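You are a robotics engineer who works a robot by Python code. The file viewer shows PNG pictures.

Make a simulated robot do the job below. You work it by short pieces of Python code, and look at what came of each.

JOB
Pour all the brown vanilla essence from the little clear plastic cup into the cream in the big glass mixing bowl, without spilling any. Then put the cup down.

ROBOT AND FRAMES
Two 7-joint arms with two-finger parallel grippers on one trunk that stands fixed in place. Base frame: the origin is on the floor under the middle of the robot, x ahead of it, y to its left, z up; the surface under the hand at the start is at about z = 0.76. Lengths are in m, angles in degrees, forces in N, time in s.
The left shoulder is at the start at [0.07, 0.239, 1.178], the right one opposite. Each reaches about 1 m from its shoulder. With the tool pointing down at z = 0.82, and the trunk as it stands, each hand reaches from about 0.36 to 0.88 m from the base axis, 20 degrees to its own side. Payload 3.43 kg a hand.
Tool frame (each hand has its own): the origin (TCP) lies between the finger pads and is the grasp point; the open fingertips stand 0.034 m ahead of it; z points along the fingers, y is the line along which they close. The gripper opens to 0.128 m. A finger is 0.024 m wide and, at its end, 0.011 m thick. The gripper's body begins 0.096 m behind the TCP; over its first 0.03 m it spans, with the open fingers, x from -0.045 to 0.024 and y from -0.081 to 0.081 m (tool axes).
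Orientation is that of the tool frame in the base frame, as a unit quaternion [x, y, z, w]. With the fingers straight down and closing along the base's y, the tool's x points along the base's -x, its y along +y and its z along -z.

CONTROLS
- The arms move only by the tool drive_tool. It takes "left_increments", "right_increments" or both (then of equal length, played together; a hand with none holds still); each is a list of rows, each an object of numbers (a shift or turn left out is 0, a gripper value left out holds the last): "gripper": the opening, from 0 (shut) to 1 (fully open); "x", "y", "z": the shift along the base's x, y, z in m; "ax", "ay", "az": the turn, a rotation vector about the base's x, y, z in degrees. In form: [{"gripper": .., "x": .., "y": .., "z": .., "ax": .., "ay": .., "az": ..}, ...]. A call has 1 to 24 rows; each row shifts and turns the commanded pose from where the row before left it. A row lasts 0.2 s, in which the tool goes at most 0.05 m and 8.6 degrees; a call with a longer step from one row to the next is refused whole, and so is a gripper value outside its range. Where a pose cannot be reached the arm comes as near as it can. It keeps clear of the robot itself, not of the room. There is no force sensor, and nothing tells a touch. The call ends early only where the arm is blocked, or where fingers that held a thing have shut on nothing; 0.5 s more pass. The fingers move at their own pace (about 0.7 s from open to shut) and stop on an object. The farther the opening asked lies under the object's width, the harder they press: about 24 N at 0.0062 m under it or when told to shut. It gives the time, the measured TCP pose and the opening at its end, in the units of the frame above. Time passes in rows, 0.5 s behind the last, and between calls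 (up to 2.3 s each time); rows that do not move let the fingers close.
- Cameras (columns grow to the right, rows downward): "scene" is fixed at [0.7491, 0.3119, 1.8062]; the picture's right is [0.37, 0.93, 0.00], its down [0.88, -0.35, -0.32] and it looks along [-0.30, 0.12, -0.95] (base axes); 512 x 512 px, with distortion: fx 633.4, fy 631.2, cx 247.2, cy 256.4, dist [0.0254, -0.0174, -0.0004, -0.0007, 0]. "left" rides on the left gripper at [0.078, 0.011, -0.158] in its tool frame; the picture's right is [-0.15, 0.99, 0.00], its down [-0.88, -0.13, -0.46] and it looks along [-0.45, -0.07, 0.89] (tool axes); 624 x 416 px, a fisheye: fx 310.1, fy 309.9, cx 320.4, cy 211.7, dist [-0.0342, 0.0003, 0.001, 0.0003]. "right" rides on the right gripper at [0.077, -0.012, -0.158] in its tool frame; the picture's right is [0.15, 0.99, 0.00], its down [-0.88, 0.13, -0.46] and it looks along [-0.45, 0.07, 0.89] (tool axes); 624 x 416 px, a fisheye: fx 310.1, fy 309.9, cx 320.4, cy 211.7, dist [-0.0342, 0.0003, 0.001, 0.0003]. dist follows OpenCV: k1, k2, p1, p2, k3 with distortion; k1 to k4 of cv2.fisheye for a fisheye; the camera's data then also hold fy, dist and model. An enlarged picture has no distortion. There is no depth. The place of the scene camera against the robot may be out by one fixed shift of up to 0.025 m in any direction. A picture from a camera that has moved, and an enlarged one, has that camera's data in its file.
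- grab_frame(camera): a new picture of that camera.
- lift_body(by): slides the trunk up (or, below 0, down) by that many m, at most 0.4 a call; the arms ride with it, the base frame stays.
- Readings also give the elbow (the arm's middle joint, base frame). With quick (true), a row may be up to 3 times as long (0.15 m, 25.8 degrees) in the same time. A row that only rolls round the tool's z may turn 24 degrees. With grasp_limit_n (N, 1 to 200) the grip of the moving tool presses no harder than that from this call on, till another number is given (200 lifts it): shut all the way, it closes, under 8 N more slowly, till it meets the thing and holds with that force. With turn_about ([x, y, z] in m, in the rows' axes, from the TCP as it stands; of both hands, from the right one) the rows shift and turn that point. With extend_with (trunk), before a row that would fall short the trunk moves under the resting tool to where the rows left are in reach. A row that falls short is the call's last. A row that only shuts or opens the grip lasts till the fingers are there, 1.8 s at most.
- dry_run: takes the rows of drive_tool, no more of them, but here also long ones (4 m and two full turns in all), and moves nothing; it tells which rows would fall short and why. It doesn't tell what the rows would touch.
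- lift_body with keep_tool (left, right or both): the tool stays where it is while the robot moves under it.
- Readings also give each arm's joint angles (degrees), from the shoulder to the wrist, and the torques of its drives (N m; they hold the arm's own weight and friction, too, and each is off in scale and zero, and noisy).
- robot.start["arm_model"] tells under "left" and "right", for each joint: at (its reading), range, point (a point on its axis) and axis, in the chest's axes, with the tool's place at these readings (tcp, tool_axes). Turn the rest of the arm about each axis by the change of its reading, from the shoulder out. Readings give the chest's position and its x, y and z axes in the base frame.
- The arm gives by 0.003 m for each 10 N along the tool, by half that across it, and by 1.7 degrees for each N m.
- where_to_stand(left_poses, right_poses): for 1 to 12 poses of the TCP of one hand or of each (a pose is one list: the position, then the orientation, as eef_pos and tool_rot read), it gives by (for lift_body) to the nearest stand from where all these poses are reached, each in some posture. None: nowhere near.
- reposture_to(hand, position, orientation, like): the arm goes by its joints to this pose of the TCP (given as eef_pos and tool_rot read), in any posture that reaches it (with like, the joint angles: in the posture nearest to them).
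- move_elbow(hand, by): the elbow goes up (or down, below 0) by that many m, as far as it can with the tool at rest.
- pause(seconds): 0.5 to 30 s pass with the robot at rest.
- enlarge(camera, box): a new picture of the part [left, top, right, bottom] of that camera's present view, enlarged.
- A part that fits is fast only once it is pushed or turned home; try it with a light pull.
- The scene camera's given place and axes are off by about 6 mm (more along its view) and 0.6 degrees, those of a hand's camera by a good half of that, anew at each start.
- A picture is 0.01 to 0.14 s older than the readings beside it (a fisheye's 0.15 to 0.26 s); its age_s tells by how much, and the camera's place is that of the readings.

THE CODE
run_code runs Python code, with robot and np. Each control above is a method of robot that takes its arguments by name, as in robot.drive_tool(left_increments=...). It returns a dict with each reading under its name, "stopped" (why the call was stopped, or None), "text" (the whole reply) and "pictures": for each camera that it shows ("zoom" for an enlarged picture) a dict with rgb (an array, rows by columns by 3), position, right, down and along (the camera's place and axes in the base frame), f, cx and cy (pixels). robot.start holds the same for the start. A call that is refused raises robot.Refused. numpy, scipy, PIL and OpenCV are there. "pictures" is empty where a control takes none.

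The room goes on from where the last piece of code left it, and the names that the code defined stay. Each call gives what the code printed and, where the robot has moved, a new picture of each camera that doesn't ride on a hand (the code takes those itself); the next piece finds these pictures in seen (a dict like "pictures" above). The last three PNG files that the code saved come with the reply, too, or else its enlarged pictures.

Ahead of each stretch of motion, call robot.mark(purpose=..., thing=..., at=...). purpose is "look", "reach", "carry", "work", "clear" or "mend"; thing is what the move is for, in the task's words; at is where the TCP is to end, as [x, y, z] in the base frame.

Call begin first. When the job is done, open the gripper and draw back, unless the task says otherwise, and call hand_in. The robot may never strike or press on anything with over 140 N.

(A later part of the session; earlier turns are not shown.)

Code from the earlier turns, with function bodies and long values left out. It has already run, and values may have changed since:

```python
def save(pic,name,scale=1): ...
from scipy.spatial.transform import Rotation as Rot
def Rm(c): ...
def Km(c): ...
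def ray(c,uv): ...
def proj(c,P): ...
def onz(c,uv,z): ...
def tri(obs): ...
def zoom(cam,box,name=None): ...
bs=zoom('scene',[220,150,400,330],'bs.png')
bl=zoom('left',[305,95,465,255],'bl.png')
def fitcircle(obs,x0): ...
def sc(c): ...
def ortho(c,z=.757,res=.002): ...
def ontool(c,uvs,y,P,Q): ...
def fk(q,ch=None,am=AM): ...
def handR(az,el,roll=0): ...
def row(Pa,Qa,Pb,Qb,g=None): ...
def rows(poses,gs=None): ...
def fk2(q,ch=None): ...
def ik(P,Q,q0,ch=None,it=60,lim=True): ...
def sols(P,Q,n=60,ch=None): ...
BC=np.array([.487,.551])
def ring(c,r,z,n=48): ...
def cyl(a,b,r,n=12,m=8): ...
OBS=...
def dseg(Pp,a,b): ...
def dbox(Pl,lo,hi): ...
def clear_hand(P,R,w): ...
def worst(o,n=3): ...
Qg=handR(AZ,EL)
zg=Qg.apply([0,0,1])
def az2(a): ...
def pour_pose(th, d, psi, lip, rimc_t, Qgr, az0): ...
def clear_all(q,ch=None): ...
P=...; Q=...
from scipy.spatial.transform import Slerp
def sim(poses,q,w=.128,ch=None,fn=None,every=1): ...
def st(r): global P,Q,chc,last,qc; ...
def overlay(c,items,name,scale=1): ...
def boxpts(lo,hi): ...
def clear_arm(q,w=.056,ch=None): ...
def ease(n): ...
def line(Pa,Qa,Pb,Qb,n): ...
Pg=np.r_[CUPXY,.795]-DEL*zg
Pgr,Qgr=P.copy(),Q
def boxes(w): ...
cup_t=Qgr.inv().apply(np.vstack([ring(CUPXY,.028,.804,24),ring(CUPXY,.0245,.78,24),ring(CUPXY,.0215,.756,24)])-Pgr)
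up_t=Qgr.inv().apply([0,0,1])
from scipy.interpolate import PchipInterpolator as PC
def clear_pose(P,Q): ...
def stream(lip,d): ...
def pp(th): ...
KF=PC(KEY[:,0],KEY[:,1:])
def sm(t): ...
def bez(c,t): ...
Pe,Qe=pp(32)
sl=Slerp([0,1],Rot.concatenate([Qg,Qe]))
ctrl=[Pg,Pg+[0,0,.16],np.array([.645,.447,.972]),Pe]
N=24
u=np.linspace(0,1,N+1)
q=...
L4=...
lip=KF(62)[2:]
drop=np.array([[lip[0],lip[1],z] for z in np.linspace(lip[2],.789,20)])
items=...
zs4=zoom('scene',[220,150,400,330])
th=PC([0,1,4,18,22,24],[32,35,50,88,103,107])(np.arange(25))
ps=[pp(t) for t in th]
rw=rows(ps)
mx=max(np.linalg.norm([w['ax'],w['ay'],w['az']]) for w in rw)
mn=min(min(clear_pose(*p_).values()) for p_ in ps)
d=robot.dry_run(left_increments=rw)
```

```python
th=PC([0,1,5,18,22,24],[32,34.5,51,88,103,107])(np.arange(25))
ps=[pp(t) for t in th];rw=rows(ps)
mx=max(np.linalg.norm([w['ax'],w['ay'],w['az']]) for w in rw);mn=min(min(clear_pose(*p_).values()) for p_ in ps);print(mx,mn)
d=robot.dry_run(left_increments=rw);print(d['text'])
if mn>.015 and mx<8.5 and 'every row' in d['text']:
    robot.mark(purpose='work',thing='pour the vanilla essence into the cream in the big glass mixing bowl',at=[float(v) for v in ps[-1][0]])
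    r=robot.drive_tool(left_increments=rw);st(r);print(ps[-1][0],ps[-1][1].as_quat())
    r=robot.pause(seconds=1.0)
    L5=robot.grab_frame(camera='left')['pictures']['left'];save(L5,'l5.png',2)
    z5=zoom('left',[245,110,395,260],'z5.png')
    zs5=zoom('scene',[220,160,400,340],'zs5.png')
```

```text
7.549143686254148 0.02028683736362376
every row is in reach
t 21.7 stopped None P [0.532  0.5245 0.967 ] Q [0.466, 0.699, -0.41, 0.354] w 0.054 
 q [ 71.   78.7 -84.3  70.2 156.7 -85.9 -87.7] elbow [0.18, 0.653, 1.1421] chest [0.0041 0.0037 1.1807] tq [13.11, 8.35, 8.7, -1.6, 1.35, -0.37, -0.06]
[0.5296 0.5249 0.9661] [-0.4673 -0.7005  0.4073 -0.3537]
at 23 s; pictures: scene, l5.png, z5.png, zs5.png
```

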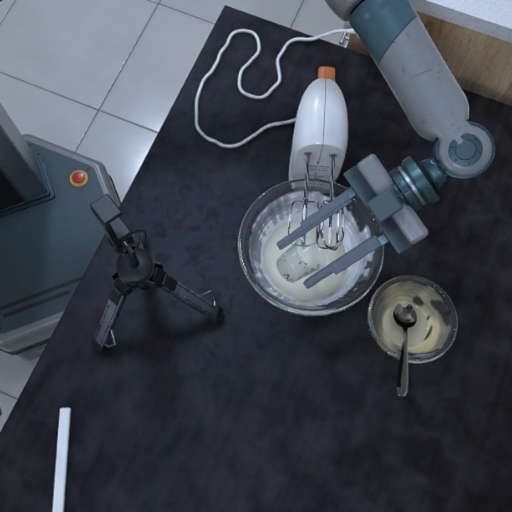

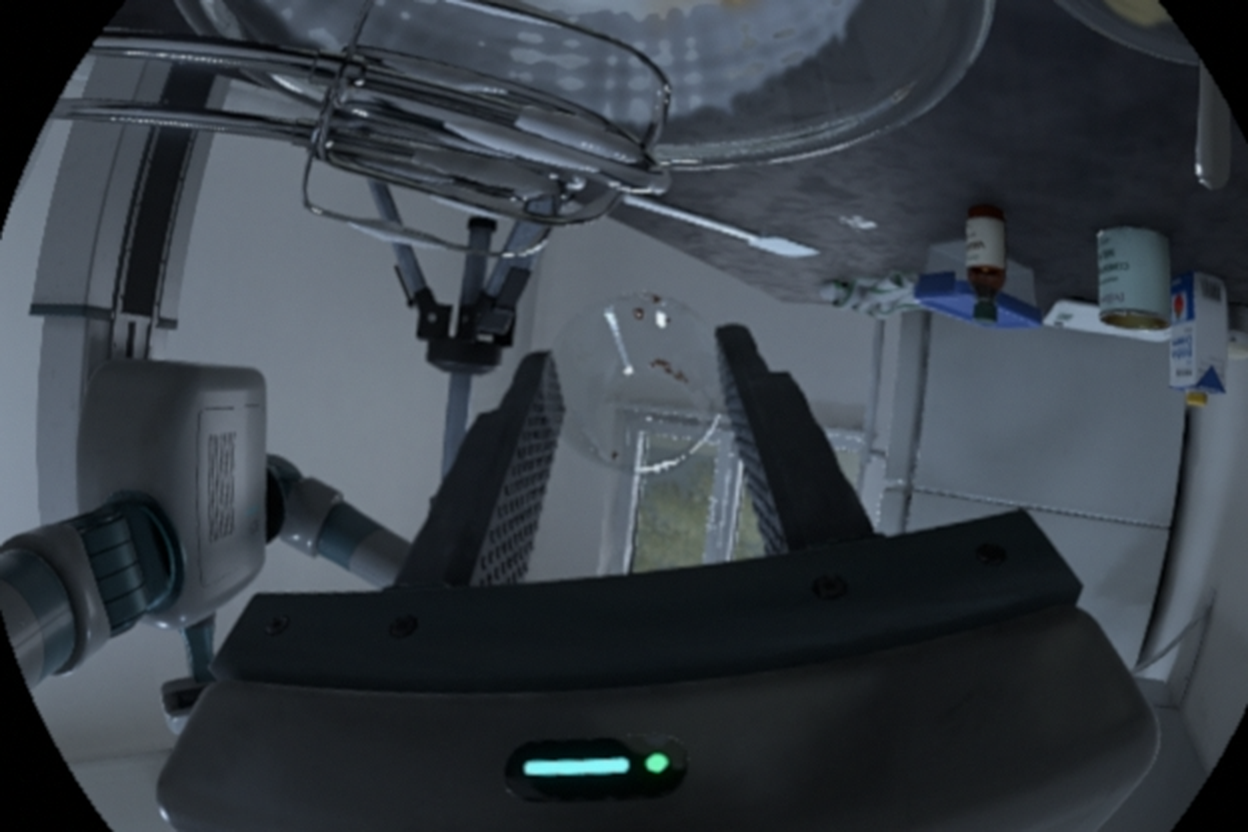

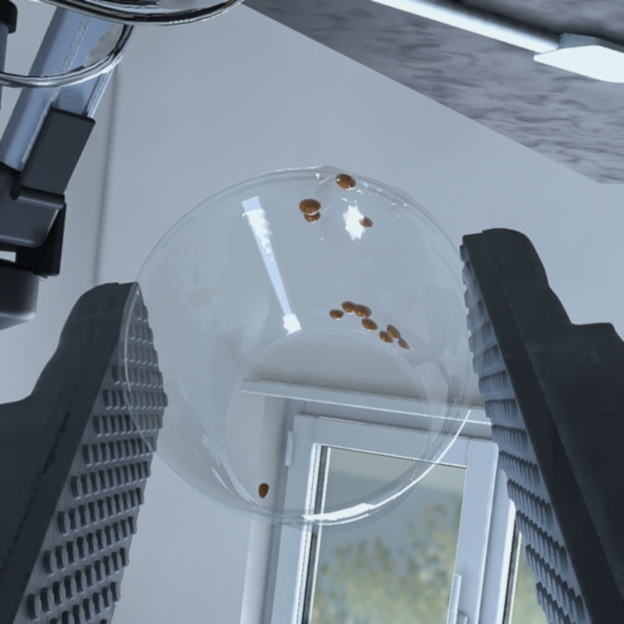

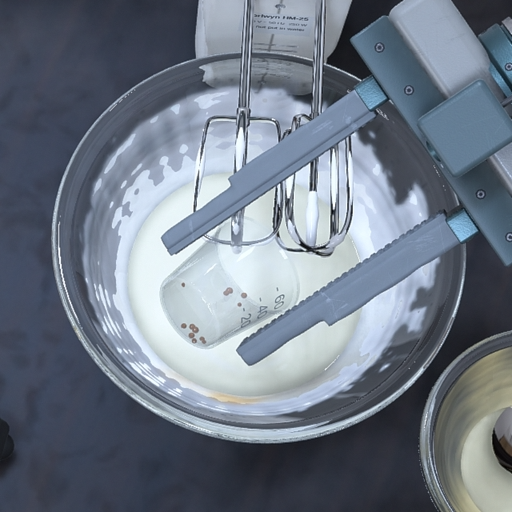

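```python
r=robot.pause(seconds=1.5)
z6=zoom('left',[245,110,395,260],'z6.png')
zs6=zoom('scene',[260,225,345,310],'zs6.png')
```

```text
at 24 s; pictures: scene, z6.png, zs6.png
```

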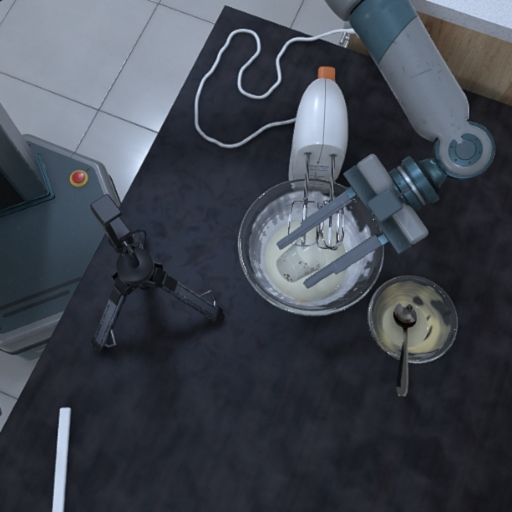

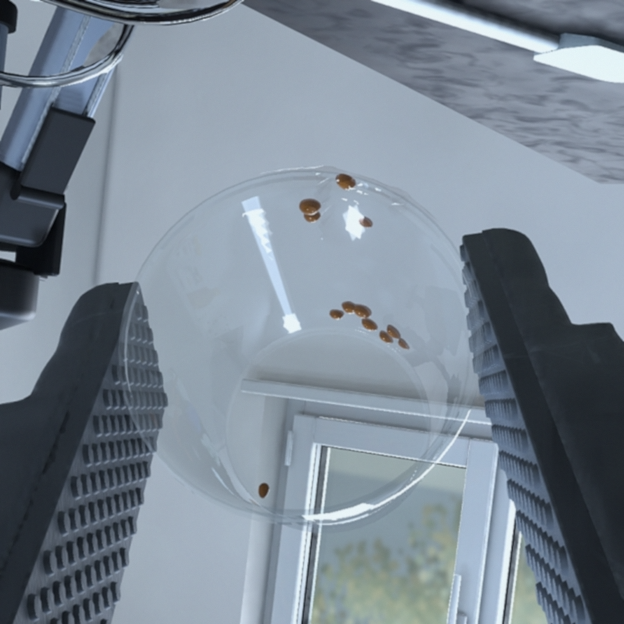

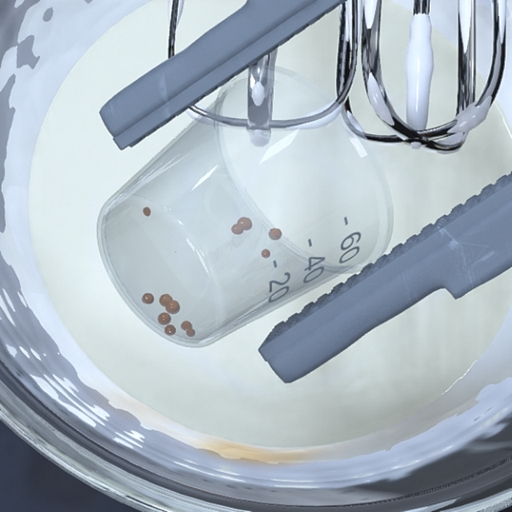

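```python
Pa,Qa=pp(107);Pb=Pg+[0,0,.045]
print('turn',np.degrees((Qg*Qa.inv()).magnitude()))
sl=Slerp([0,1],Rot.concatenate([Qa,Qg]))
w=np.r_[.45,.8,np.ones(20),.75,.35];fr_=np.r_[0,np.cumsum(w)]/w.sum();fr_[-1]=1
ctrl=[Pa,Pa+[.06,-.05,.03],np.r_[Pg[:2],.97],Pb]
ps=[(bez(ctrl,sm(t)),sl(f)) for t,f in zip(np.linspace(0,1,25),fr_)]
q=qc.copy();mn=1
for i,(P_,Q_) in enumerate(ps+[(Pg,Qg)]):
    q,e=ik(P_,Q_,q,chc);o=clear_all(q,chc);mn=min(mn,min(o.values()))
    print(i,P_,'tilt %.0f'%np.degrees(np.arccos(np.clip(Q_.apply(up_t)[2],-1,1))),np.round(q),fk2(q,chc)[0][3],worst(o,2))
rw=rows(ps);mx=max(np.linalg.norm([w['ax'],w['ay'],w['az']]) for w in rw);print(mn,mx)
d=robot.dry_run(left_increments=rw);print(d['text'])
```

```text
turn 165.40319103707583
0 [0.5296 0.5249 0.9661] tilt 107 [ 71.  78. -84.  69. 157. -86. -88.] [0.1849 0.6531 1.1443] beaters/cup 0.021 beaters/f- 0.028
1 [0.5305 0.5241 0.9665] tilt 106 [ 71.  78. -85.  70. 157. -85. -85.] [0.1828 0.6538 1.1454] beaters/cup 0.022 beaters/f- 0.031
2 [0.5332 0.5219 0.9678] tilt 105 [ 72.  79. -85.  71. 157. -83. -78.] [0.1798 0.6547 1.1472] beaters/cup 0.027 beaters/f- 0.036
3 [0.5378 0.5183 0.9696] tilt 103 [ 72.  79. -86.  73. 157. -81. -71.] [0.1771 0.6556 1.1495] beaters/cup 0.035 beaters/F+ 0.043
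4 [0.5442 0.5133 0.9718] tilt 100 [ 73.  80. -86.  74. 156. -78. -62.] [0.1763 0.656  1.1514] beaters/cup 0.044 beaters/F+ 0.046
5 [0.5525 0.5071 0.974 ] tilt 97 [ 75.  79. -87.  75. 155. -76. -54.] [0.1776 0.6557 1.153 ] beaters/F+ 0.051 beaters/cup 0.055
6 [0.5628 0.4997 0.9759] tilt 93 [ 76.  79. -88.  77. 154. -74. -45.] [0.1814 0.6548 1.1543] beaters/cam 0.051 beaters/F+ 0.056
7 [0.5749 0.4912 0.9772] tilt 89 [ 77.  78. -88.  77. 153. -71. -36.] [0.1879 0.6531 1.1552] beaters/cam 0.048 beaters/body 0.059
8 [0.5886 0.4819 0.9775] tilt 84 [ 79.  77. -89.  78. 152. -69. -27.] [0.197  0.6504 1.156 ] beaters/cam 0.052 beaters/body 0.057
9 [0.6037 0.4719 0.9765] tilt 80 [ 80.  75. -90.  78. 150. -67. -18.] [0.2087 0.6467 1.1566] beaters/body 0.057 beaters/cam 0.059
10 [0.6196 0.4616 0.9742] tilt 75 [ 82.  73. -91.  77. 148. -66.  -9.] [0.2225 0.6417 1.1574] beaters/body 0.060 beaters/cam 0.069
11 [0.636  0.4512 0.9702] tilt 70 [ 83.  71. -93.  77. 147. -64.  -0.] [0.238  0.6355 1.1582] beaters/body 0.067 bowl/F+ 0.075
12 [0.6522 0.4412 0.9644] tilt 64 [ 84.  69. -94.  75. 146. -63.   8.] [0.2546 0.6282 1.159 ] beaters/body 0.075 bowl/F+ 0.081
13 [0.6678 0.4317 0.9569] tilt 59 [ 85.  66. -96.  73. 145. -62.  16.] [0.2715 0.6197 1.1597] beaters/body 0.084 bowl/F+ 0.087
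14 [0.6821 0.423  0.9478] tilt 54 [ 86.  64. -98.  71. 145. -61.  23.] [0.2883 0.6103 1.1601] beaters/body 0.092 bowl/F+ 0.092
15 [0.6947 0.4155 0.9372] tilt 48 [  86.   61. -100.   69.  145.  -61.   31.] [0.3045 0.6002 1.1599] bowl/body 0.090 bowl/F+ 0.097
16 [0.7054 0.4091 0.9254] tilt 42 [  87.   59. -101.   67.  145.  -61.   37.] [0.3195 0.5899 1.159 ] bowl/body 0.087 bowl/F+ 0.101
17 [0.714  0.4041 0.9129] tilt 36 [  87.   56. -103.   64.  145.  -61.   44.] [0.3333 0.5795 1.1573] bowl/body 0.083 bowl/F+ 0.101
18 [0.7204 0.4004 0.9001] tilt 31 [  86.   54. -105.   61.  146.  -62.   50.] [0.3457 0.5694 1.155 ] bowl/body 0.078 bowl/F+ 0.101
19 [0.7249 0.3978 0.8876] tilt 25 [  86.   52. -107.   59.  147.  -63.   56.] [0.3566 0.5596 1.1521] bowl/body 0.072 bowl/F+ 0.100
20 [0.7277 0.3962 0.8759] tilt 19 [  86.   50. -108.   56.  148.  -64.   62.] [0.3664 0.5503 1.1489] bowl/body 0.068 bowl/F+ 0.099
21 [0.7291 0.3954 0.8658] tilt 13 [  86.   49. -110.   53.  149.  -65.   68.] [0.3751 0.5414 1.1457] bowl/body 0.064 bottle/f- 0.098
22 [0.7297 0.395  0.8579] tilt 7 [  85.   47. -111.   51.  151.  -67.   74.] [0.383  0.5328 1.1427] bowl/body 0.062 bottle/f- 0.098
23 [0.7299 0.3949 0.8528] tilt 2 [  85.   46. -112.   48.  151.  -68.   78.] [0.3887 0.5262 1.1403] bowl/body 0.062 spoon/body 0.095
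24 [0.7299 0.3949 0.851 ] tilt 0 [  85.   45. -113.   48.  152.  -69.   80.] [0.3912 0.5233 1.1393] bowl/body 0.062 spoon/body 0.092
25 [0.7299 0.3949 0.806 ] tilt 0 [  80.   43. -111.   42.  153.  -69.   76.] [0.3989 0.5079 1.1092] bowl/body 0.044 spoon/motor 0.057
0.020640957149117078 7.400590203001171
every row is in reach
at 24 s; pictures: scene
```

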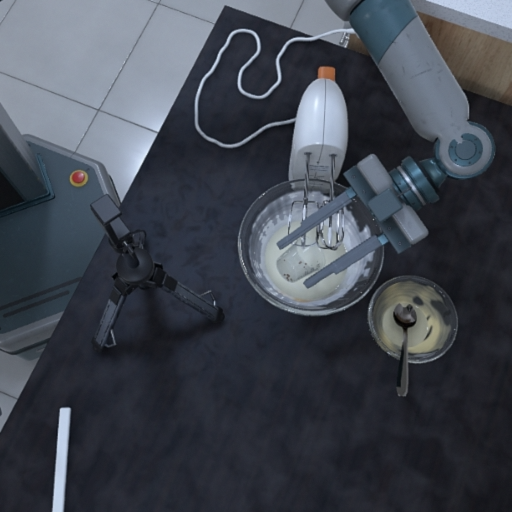

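```python
Qm=pp(70)[1];a1=(Qm*Qa.inv()).magnitude();a2=(Qg*Qm.inv()).magnitude()
def sq(A,B,t): return Rot.from_rotvec((B*A.inv()).as_rotvec()*t)*A
ff=np.linspace(0,1,200);QQ=[sq(sq(Qa,Qm,f),sq(Qm,Qg,f),f) for f in ff]
al=np.r_[0,np.cumsum([(b*a.inv()).magnitude() for a,b in zip(QQ[:-1],QQ[1:])])];print(np.degrees(al[-1]))
fs=np.interp(fr_,al/al[-1],ff)
ctrl=[Pa,Pa+[.06,-.05,.03],np.r_[Pg[:2],.97],Pb]
ps=[(bez(ctrl,sm(t**1.45)),sq(sq(Qa,Qm,f),sq(Qm,Qg,f),f)) for t,f in zip(np.linspace(0,1,25),fs)]
q=qc.copy();mn=1
for i,(P_,Q_) in enumerate(ps+[(Pg,Qg)]):
    q,e=ik(P_,Q_,q,chc);o=clear_all(q,chc);mn=min(mn,min(o.values()))
    print(i,P_,'tilt %.0f'%np.degrees(np.arccos(np.clip(Q_.apply(up_t)[2],-1,1))),np.round(q),worst(o,2))
rw=rows(ps);mx=max(np.linalg.norm([w['ax'],w['ay'],w['az']]) for w in rw);print(mn,mx)
d=robot.dry_run(left_increments=rw);print(d['text'])
if mn>.018 and mx<8.5 and 'every row' in d['text']:
    robot.mark(purpose='carry',thing='emptied little clear plastic cup',at=[float(v) for v in Pg])
    r=robot.drive_tool(left_increments=rw);st(r);print(Pb,Qg.as_quat())
    L7=robot.grab_frame(camera='left')['pictures']['left'];save(L7,'l7.png',2)
    z7=zoom('left',[245,125,395,275],'z7.png')
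```

```text
170.38460810075844
0 [0.5296 0.5249 0.9661] tilt 107 [ 71.  78. -84.  69. 157. -86. -88.] beaters/cup 0.021 beaters/f- 0.028
1 [0.5297 0.5248 0.9661] tilt 104 [ 72.  79. -85.  71. 155. -84. -84.] beaters/cup 0.020 beaters/f- 0.029
2 [0.53   0.5246 0.9663] tilt 100 [ 73.  81. -85.  75. 151. -80. -77.] beaters/cup 0.021 beaters/f- 0.031
3 [0.5309 0.5238 0.9667] tilt 95 [ 75.  82. -86.  78. 147. -77. -68.] beaters/cup 0.022 beaters/f- 0.034
4 [0.5325 0.5225 0.9675] tilt 91 [ 77.  83. -86.  81. 143. -75. -58.] beaters/cup 0.024 beaters/F+ 0.038
5 [0.5351 0.5204 0.9686] tilt 86 [ 79.  83. -86.  83. 139. -74. -47.] beaters/cup 0.027 beaters/F+ 0.038
6 [0.539  0.5173 0.9701] tilt 81 [ 80.  82. -86.  84. 136. -73. -37.] beaters/cup 0.031 beaters/F+ 0.039
7 [0.5443 0.5132 0.9719] tilt 77 [ 82.  82. -87.  85. 133. -73. -27.] beaters/cup 0.037 beaters/F+ 0.040
8 [0.5514 0.5079 0.9738] tilt 72 [ 83.  81. -87.  85. 131. -74. -18.] beaters/F+ 0.042 beaters/f+ 0.045
9 [0.5604 0.5013 0.9755] tilt 68 [ 84.  79. -87.  85. 129. -74.  -8.] beaters/F+ 0.047 beaters/f+ 0.052
10 [0.5716 0.4935 0.9769] tilt 63 [ 86.  77. -88.  84. 128. -75.   1.] beaters/F+ 0.054 beaters/f+ 0.061
11 [0.5849 0.4843 0.9775] tilt 58 [ 87.  75. -89.  83. 127. -75.  10.] bowl/f+ 0.062 beaters/F+ 0.065
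12 [0.6003 0.4741 0.9769] tilt 54 [ 87.  72. -89.  81. 126. -76.  18.] bowl/f+ 0.063 bowl/cup 0.077
13 [0.6175 0.463  0.9746] tilt 49 [ 88.  69. -90.  79. 127. -76.  26.] bowl/f+ 0.065 bowl/F+ 0.080
14 [0.6358 0.4514 0.9702] tilt 44 [ 88.  66. -91.  75. 127. -76.  33.] bowl/f+ 0.072 bowl/F+ 0.082
15 [0.6545 0.4398 0.9635] tilt 39 [ 88.  63. -92.  72. 128. -76.  40.] bowl/f+ 0.082 bowl/F+ 0.085
16 [0.6727 0.4287 0.9541] tilt 35 [ 88.  59. -93.  68. 129. -76.  46.] bowl/F+ 0.091 bowl/f+ 0.095
17 [0.6893 0.4187 0.9421] tilt 30 [ 87.  56. -94.  64. 130. -76.  52.] bowl/F+ 0.098 bowl/f+ 0.106
18 [0.7036 0.4102 0.9277] tilt 25 [ 86.  53. -95.  60. 132. -75.  57.] bowl/F+ 0.105 bowl/body 0.107
19 [0.7148 0.4037 0.9116] tilt 20 [ 85.  51. -96.  56. 134. -75.  62.] bowl/body 0.097 bowl/F+ 0.109
20 [0.7226 0.3991 0.8947] tilt 15 [ 83.  49. -97.  53. 135. -74.  67.] bowl/body 0.087 bottle/f- 0.109
21 [0.7272 0.3965 0.8784] tilt 10 [ 82.  47. -97.  50. 137. -74.  73.] bowl/body 0.077 bottle/f- 0.101
22 [0.7293 0.3953 0.8644] tilt 5 [ 81.  47. -98.  49. 139. -73.  78.] bowl/body 0.069 bottle/f- 0.099
23 [0.7298 0.395  0.8546] tilt 2 [ 80.  46. -98.  48. 140. -72.  83.] bowl/body 0.064 spoon/motor 0.096
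24 [0.7299 0.3949 0.851 ] tilt 0 [ 79.  46. -98.  47. 141. -72.  85.] bowl/body 0.062 spoon/body 0.092
25 [0.7299 0.3949 0.806 ] tilt 0 [ 75.  43. -98.  42. 142. -71.  80.] bowl/body 0.044 spoon/motor 0.055
0.02043102172771547 7.623921374428478
every row is in reach
t 29.6 stopped None P [0.7285 0.395  0.8515] Q [0.705, -0.608, 0.278, 0.238] w 0.054 
 q [ 80.7  48.  -99.7  51.2 140.8 -69.8  86.2] elbow [0.3746, 0.5344, 1.121] chest [0.0045 0.0022 1.1778] tq [24.65, 1.92, 6.44, -2.44, 0.93, -0.18, -0.03]
[0.7299 0.3949 0.851 ] [ 0.7022 -0.6104  0.2766  0.2404]
at 30 s; pictures: scene, l7.png, z7.png
```

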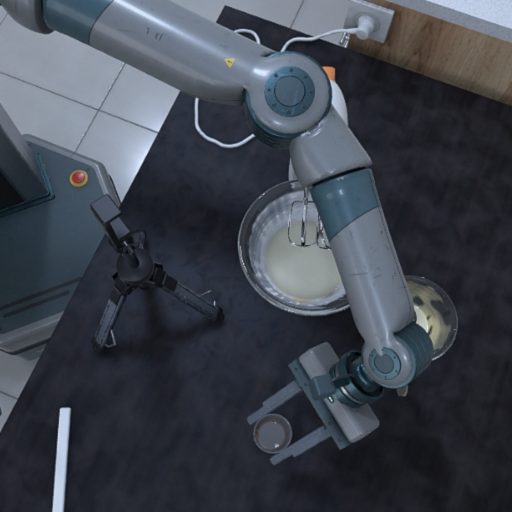

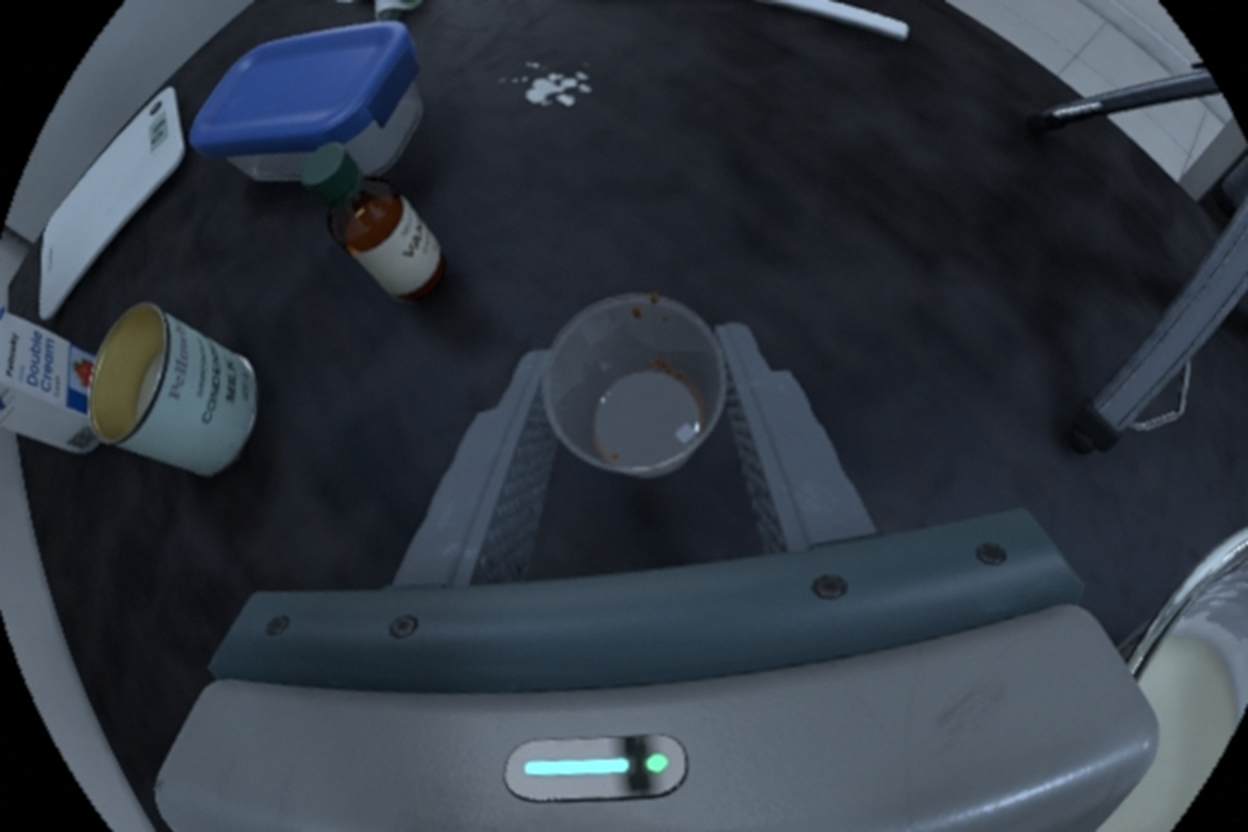

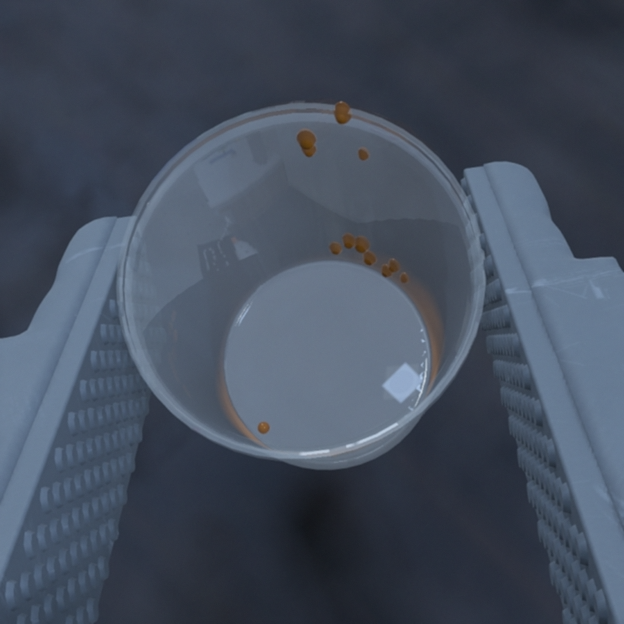

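```python
Pd=Pg+[0,0,-.0007]
fz=[0,.14,.42,.7,.89,.975,1]
ps=[(Pb+(Pd-Pb)*f,Qg) for f in fz]
r=robot.drive_tool(left_increments=rows(ps));st(r)
assert r['stopped'] is None and abs(P[2]-Pgr[2])<.0015
Pc=Pd-.07*zg+[-.01,0,.10]
robot.mark(purpose='clear',thing='little clear plastic cup',at=[float(v) for v in Pc])
ps=[(Pd,Qg)]+line(Pd,Qg,Pc,Qg,8);gs=[None,.68,.7,.72,.76,.82,.88,.94,1,1]
r=robot.drive_tool(left_increments=rows(ps,gs));st(r)
L8=robot.grab_frame(camera='left')['pictures']['left'];save(L8,'l8.png',2)
zs8=zoom('scene',[170,170,470,470],'zs8.png')
zr8=zoom('right',[410,140,494,224],'zr8.png')
```

```text
t 31.1 stopped None P [0.7299 0.3949 0.8062] Q [0.705, -0.607, 0.278, 0.237] w 0.054 
 q [ 74.7  45.5 -94.6  46.  138.5 -70.2  83.1] elbow [0.379, 0.52, 1.0921] chest [0.0055 0.0013 1.1788] tq [22.32, 4.98, 5.75, -0.73, 0.37, -0.36, 0.1]
t 33.8 stopped None P [0.7157 0.4412 0.9554] Q [0.704, -0.609, 0.278, 0.238] w 0.1275 
 q [ 87.4  53.6 -93.6  53.4 135.2 -80.2  92. ] elbow [0.3499, 0.5666, 1.1636] chest [0.0052 0.0024 1.1781] tq [23.72, 0.68, 7.53, -1.34, 1.16, -0.04, -0.09]
at 34 s; pictures: scene, l8.png, zs8.png, zr8.png
```

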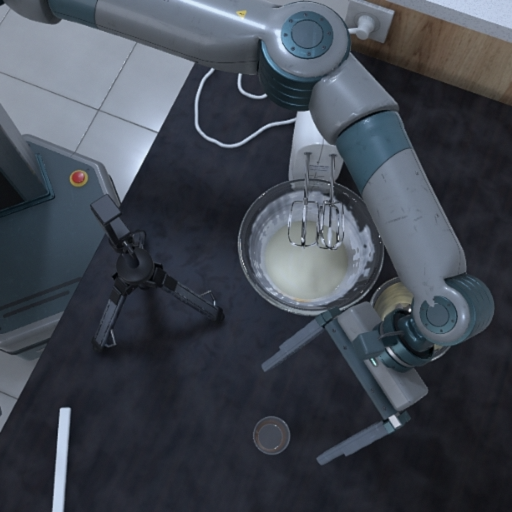

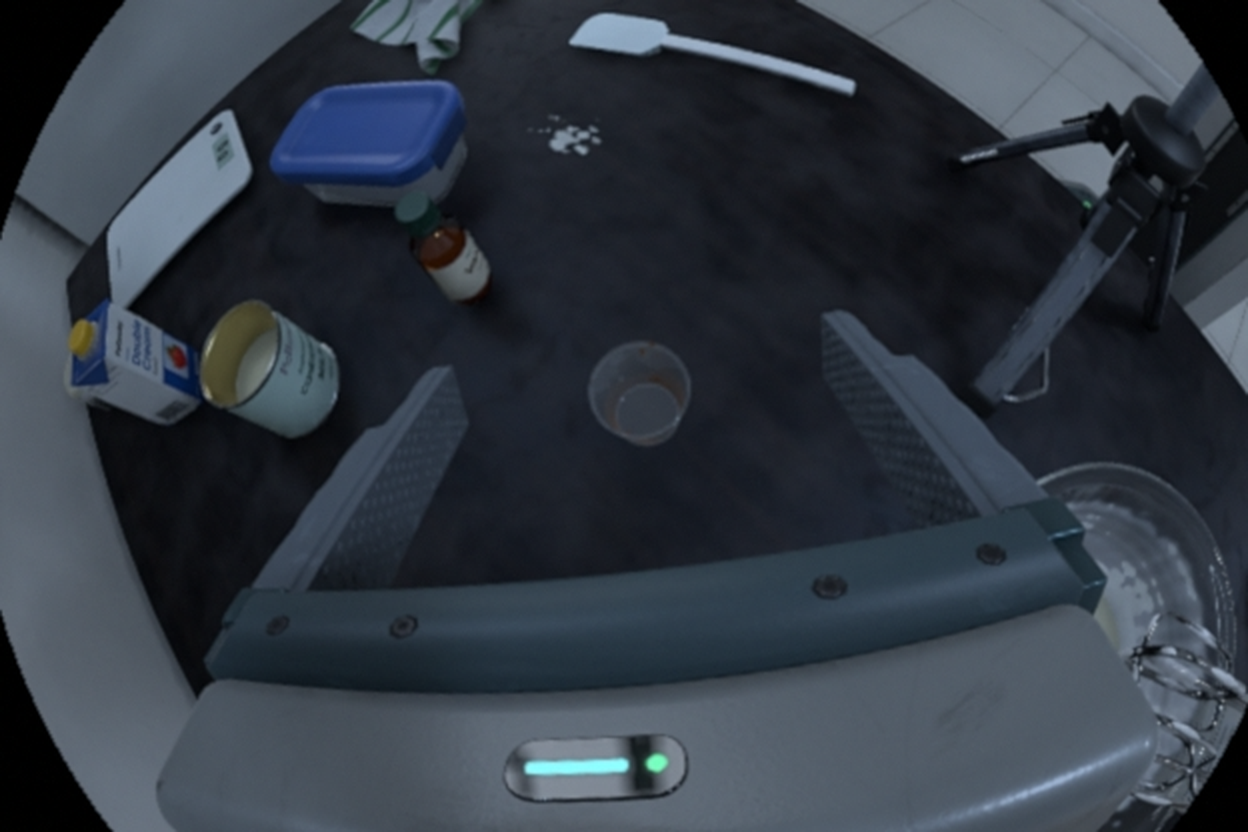

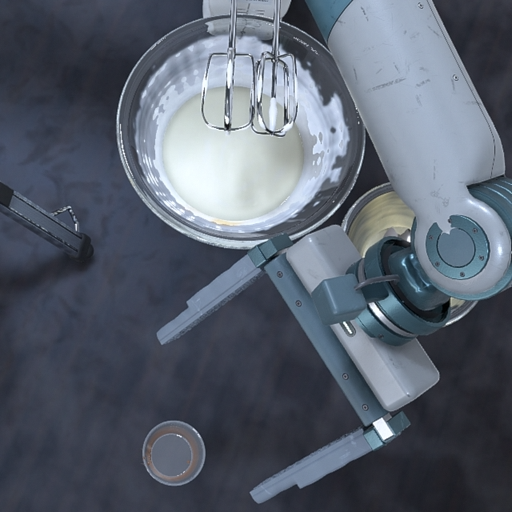

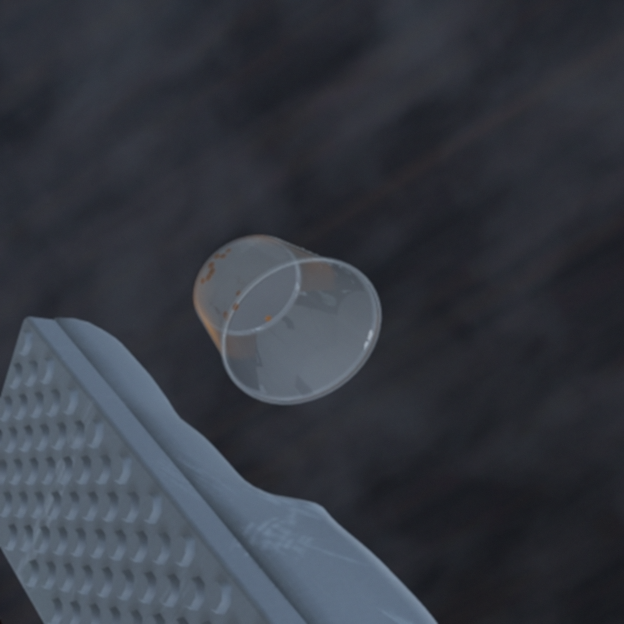

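Request:
hand_in()

```text
Handed in.
```

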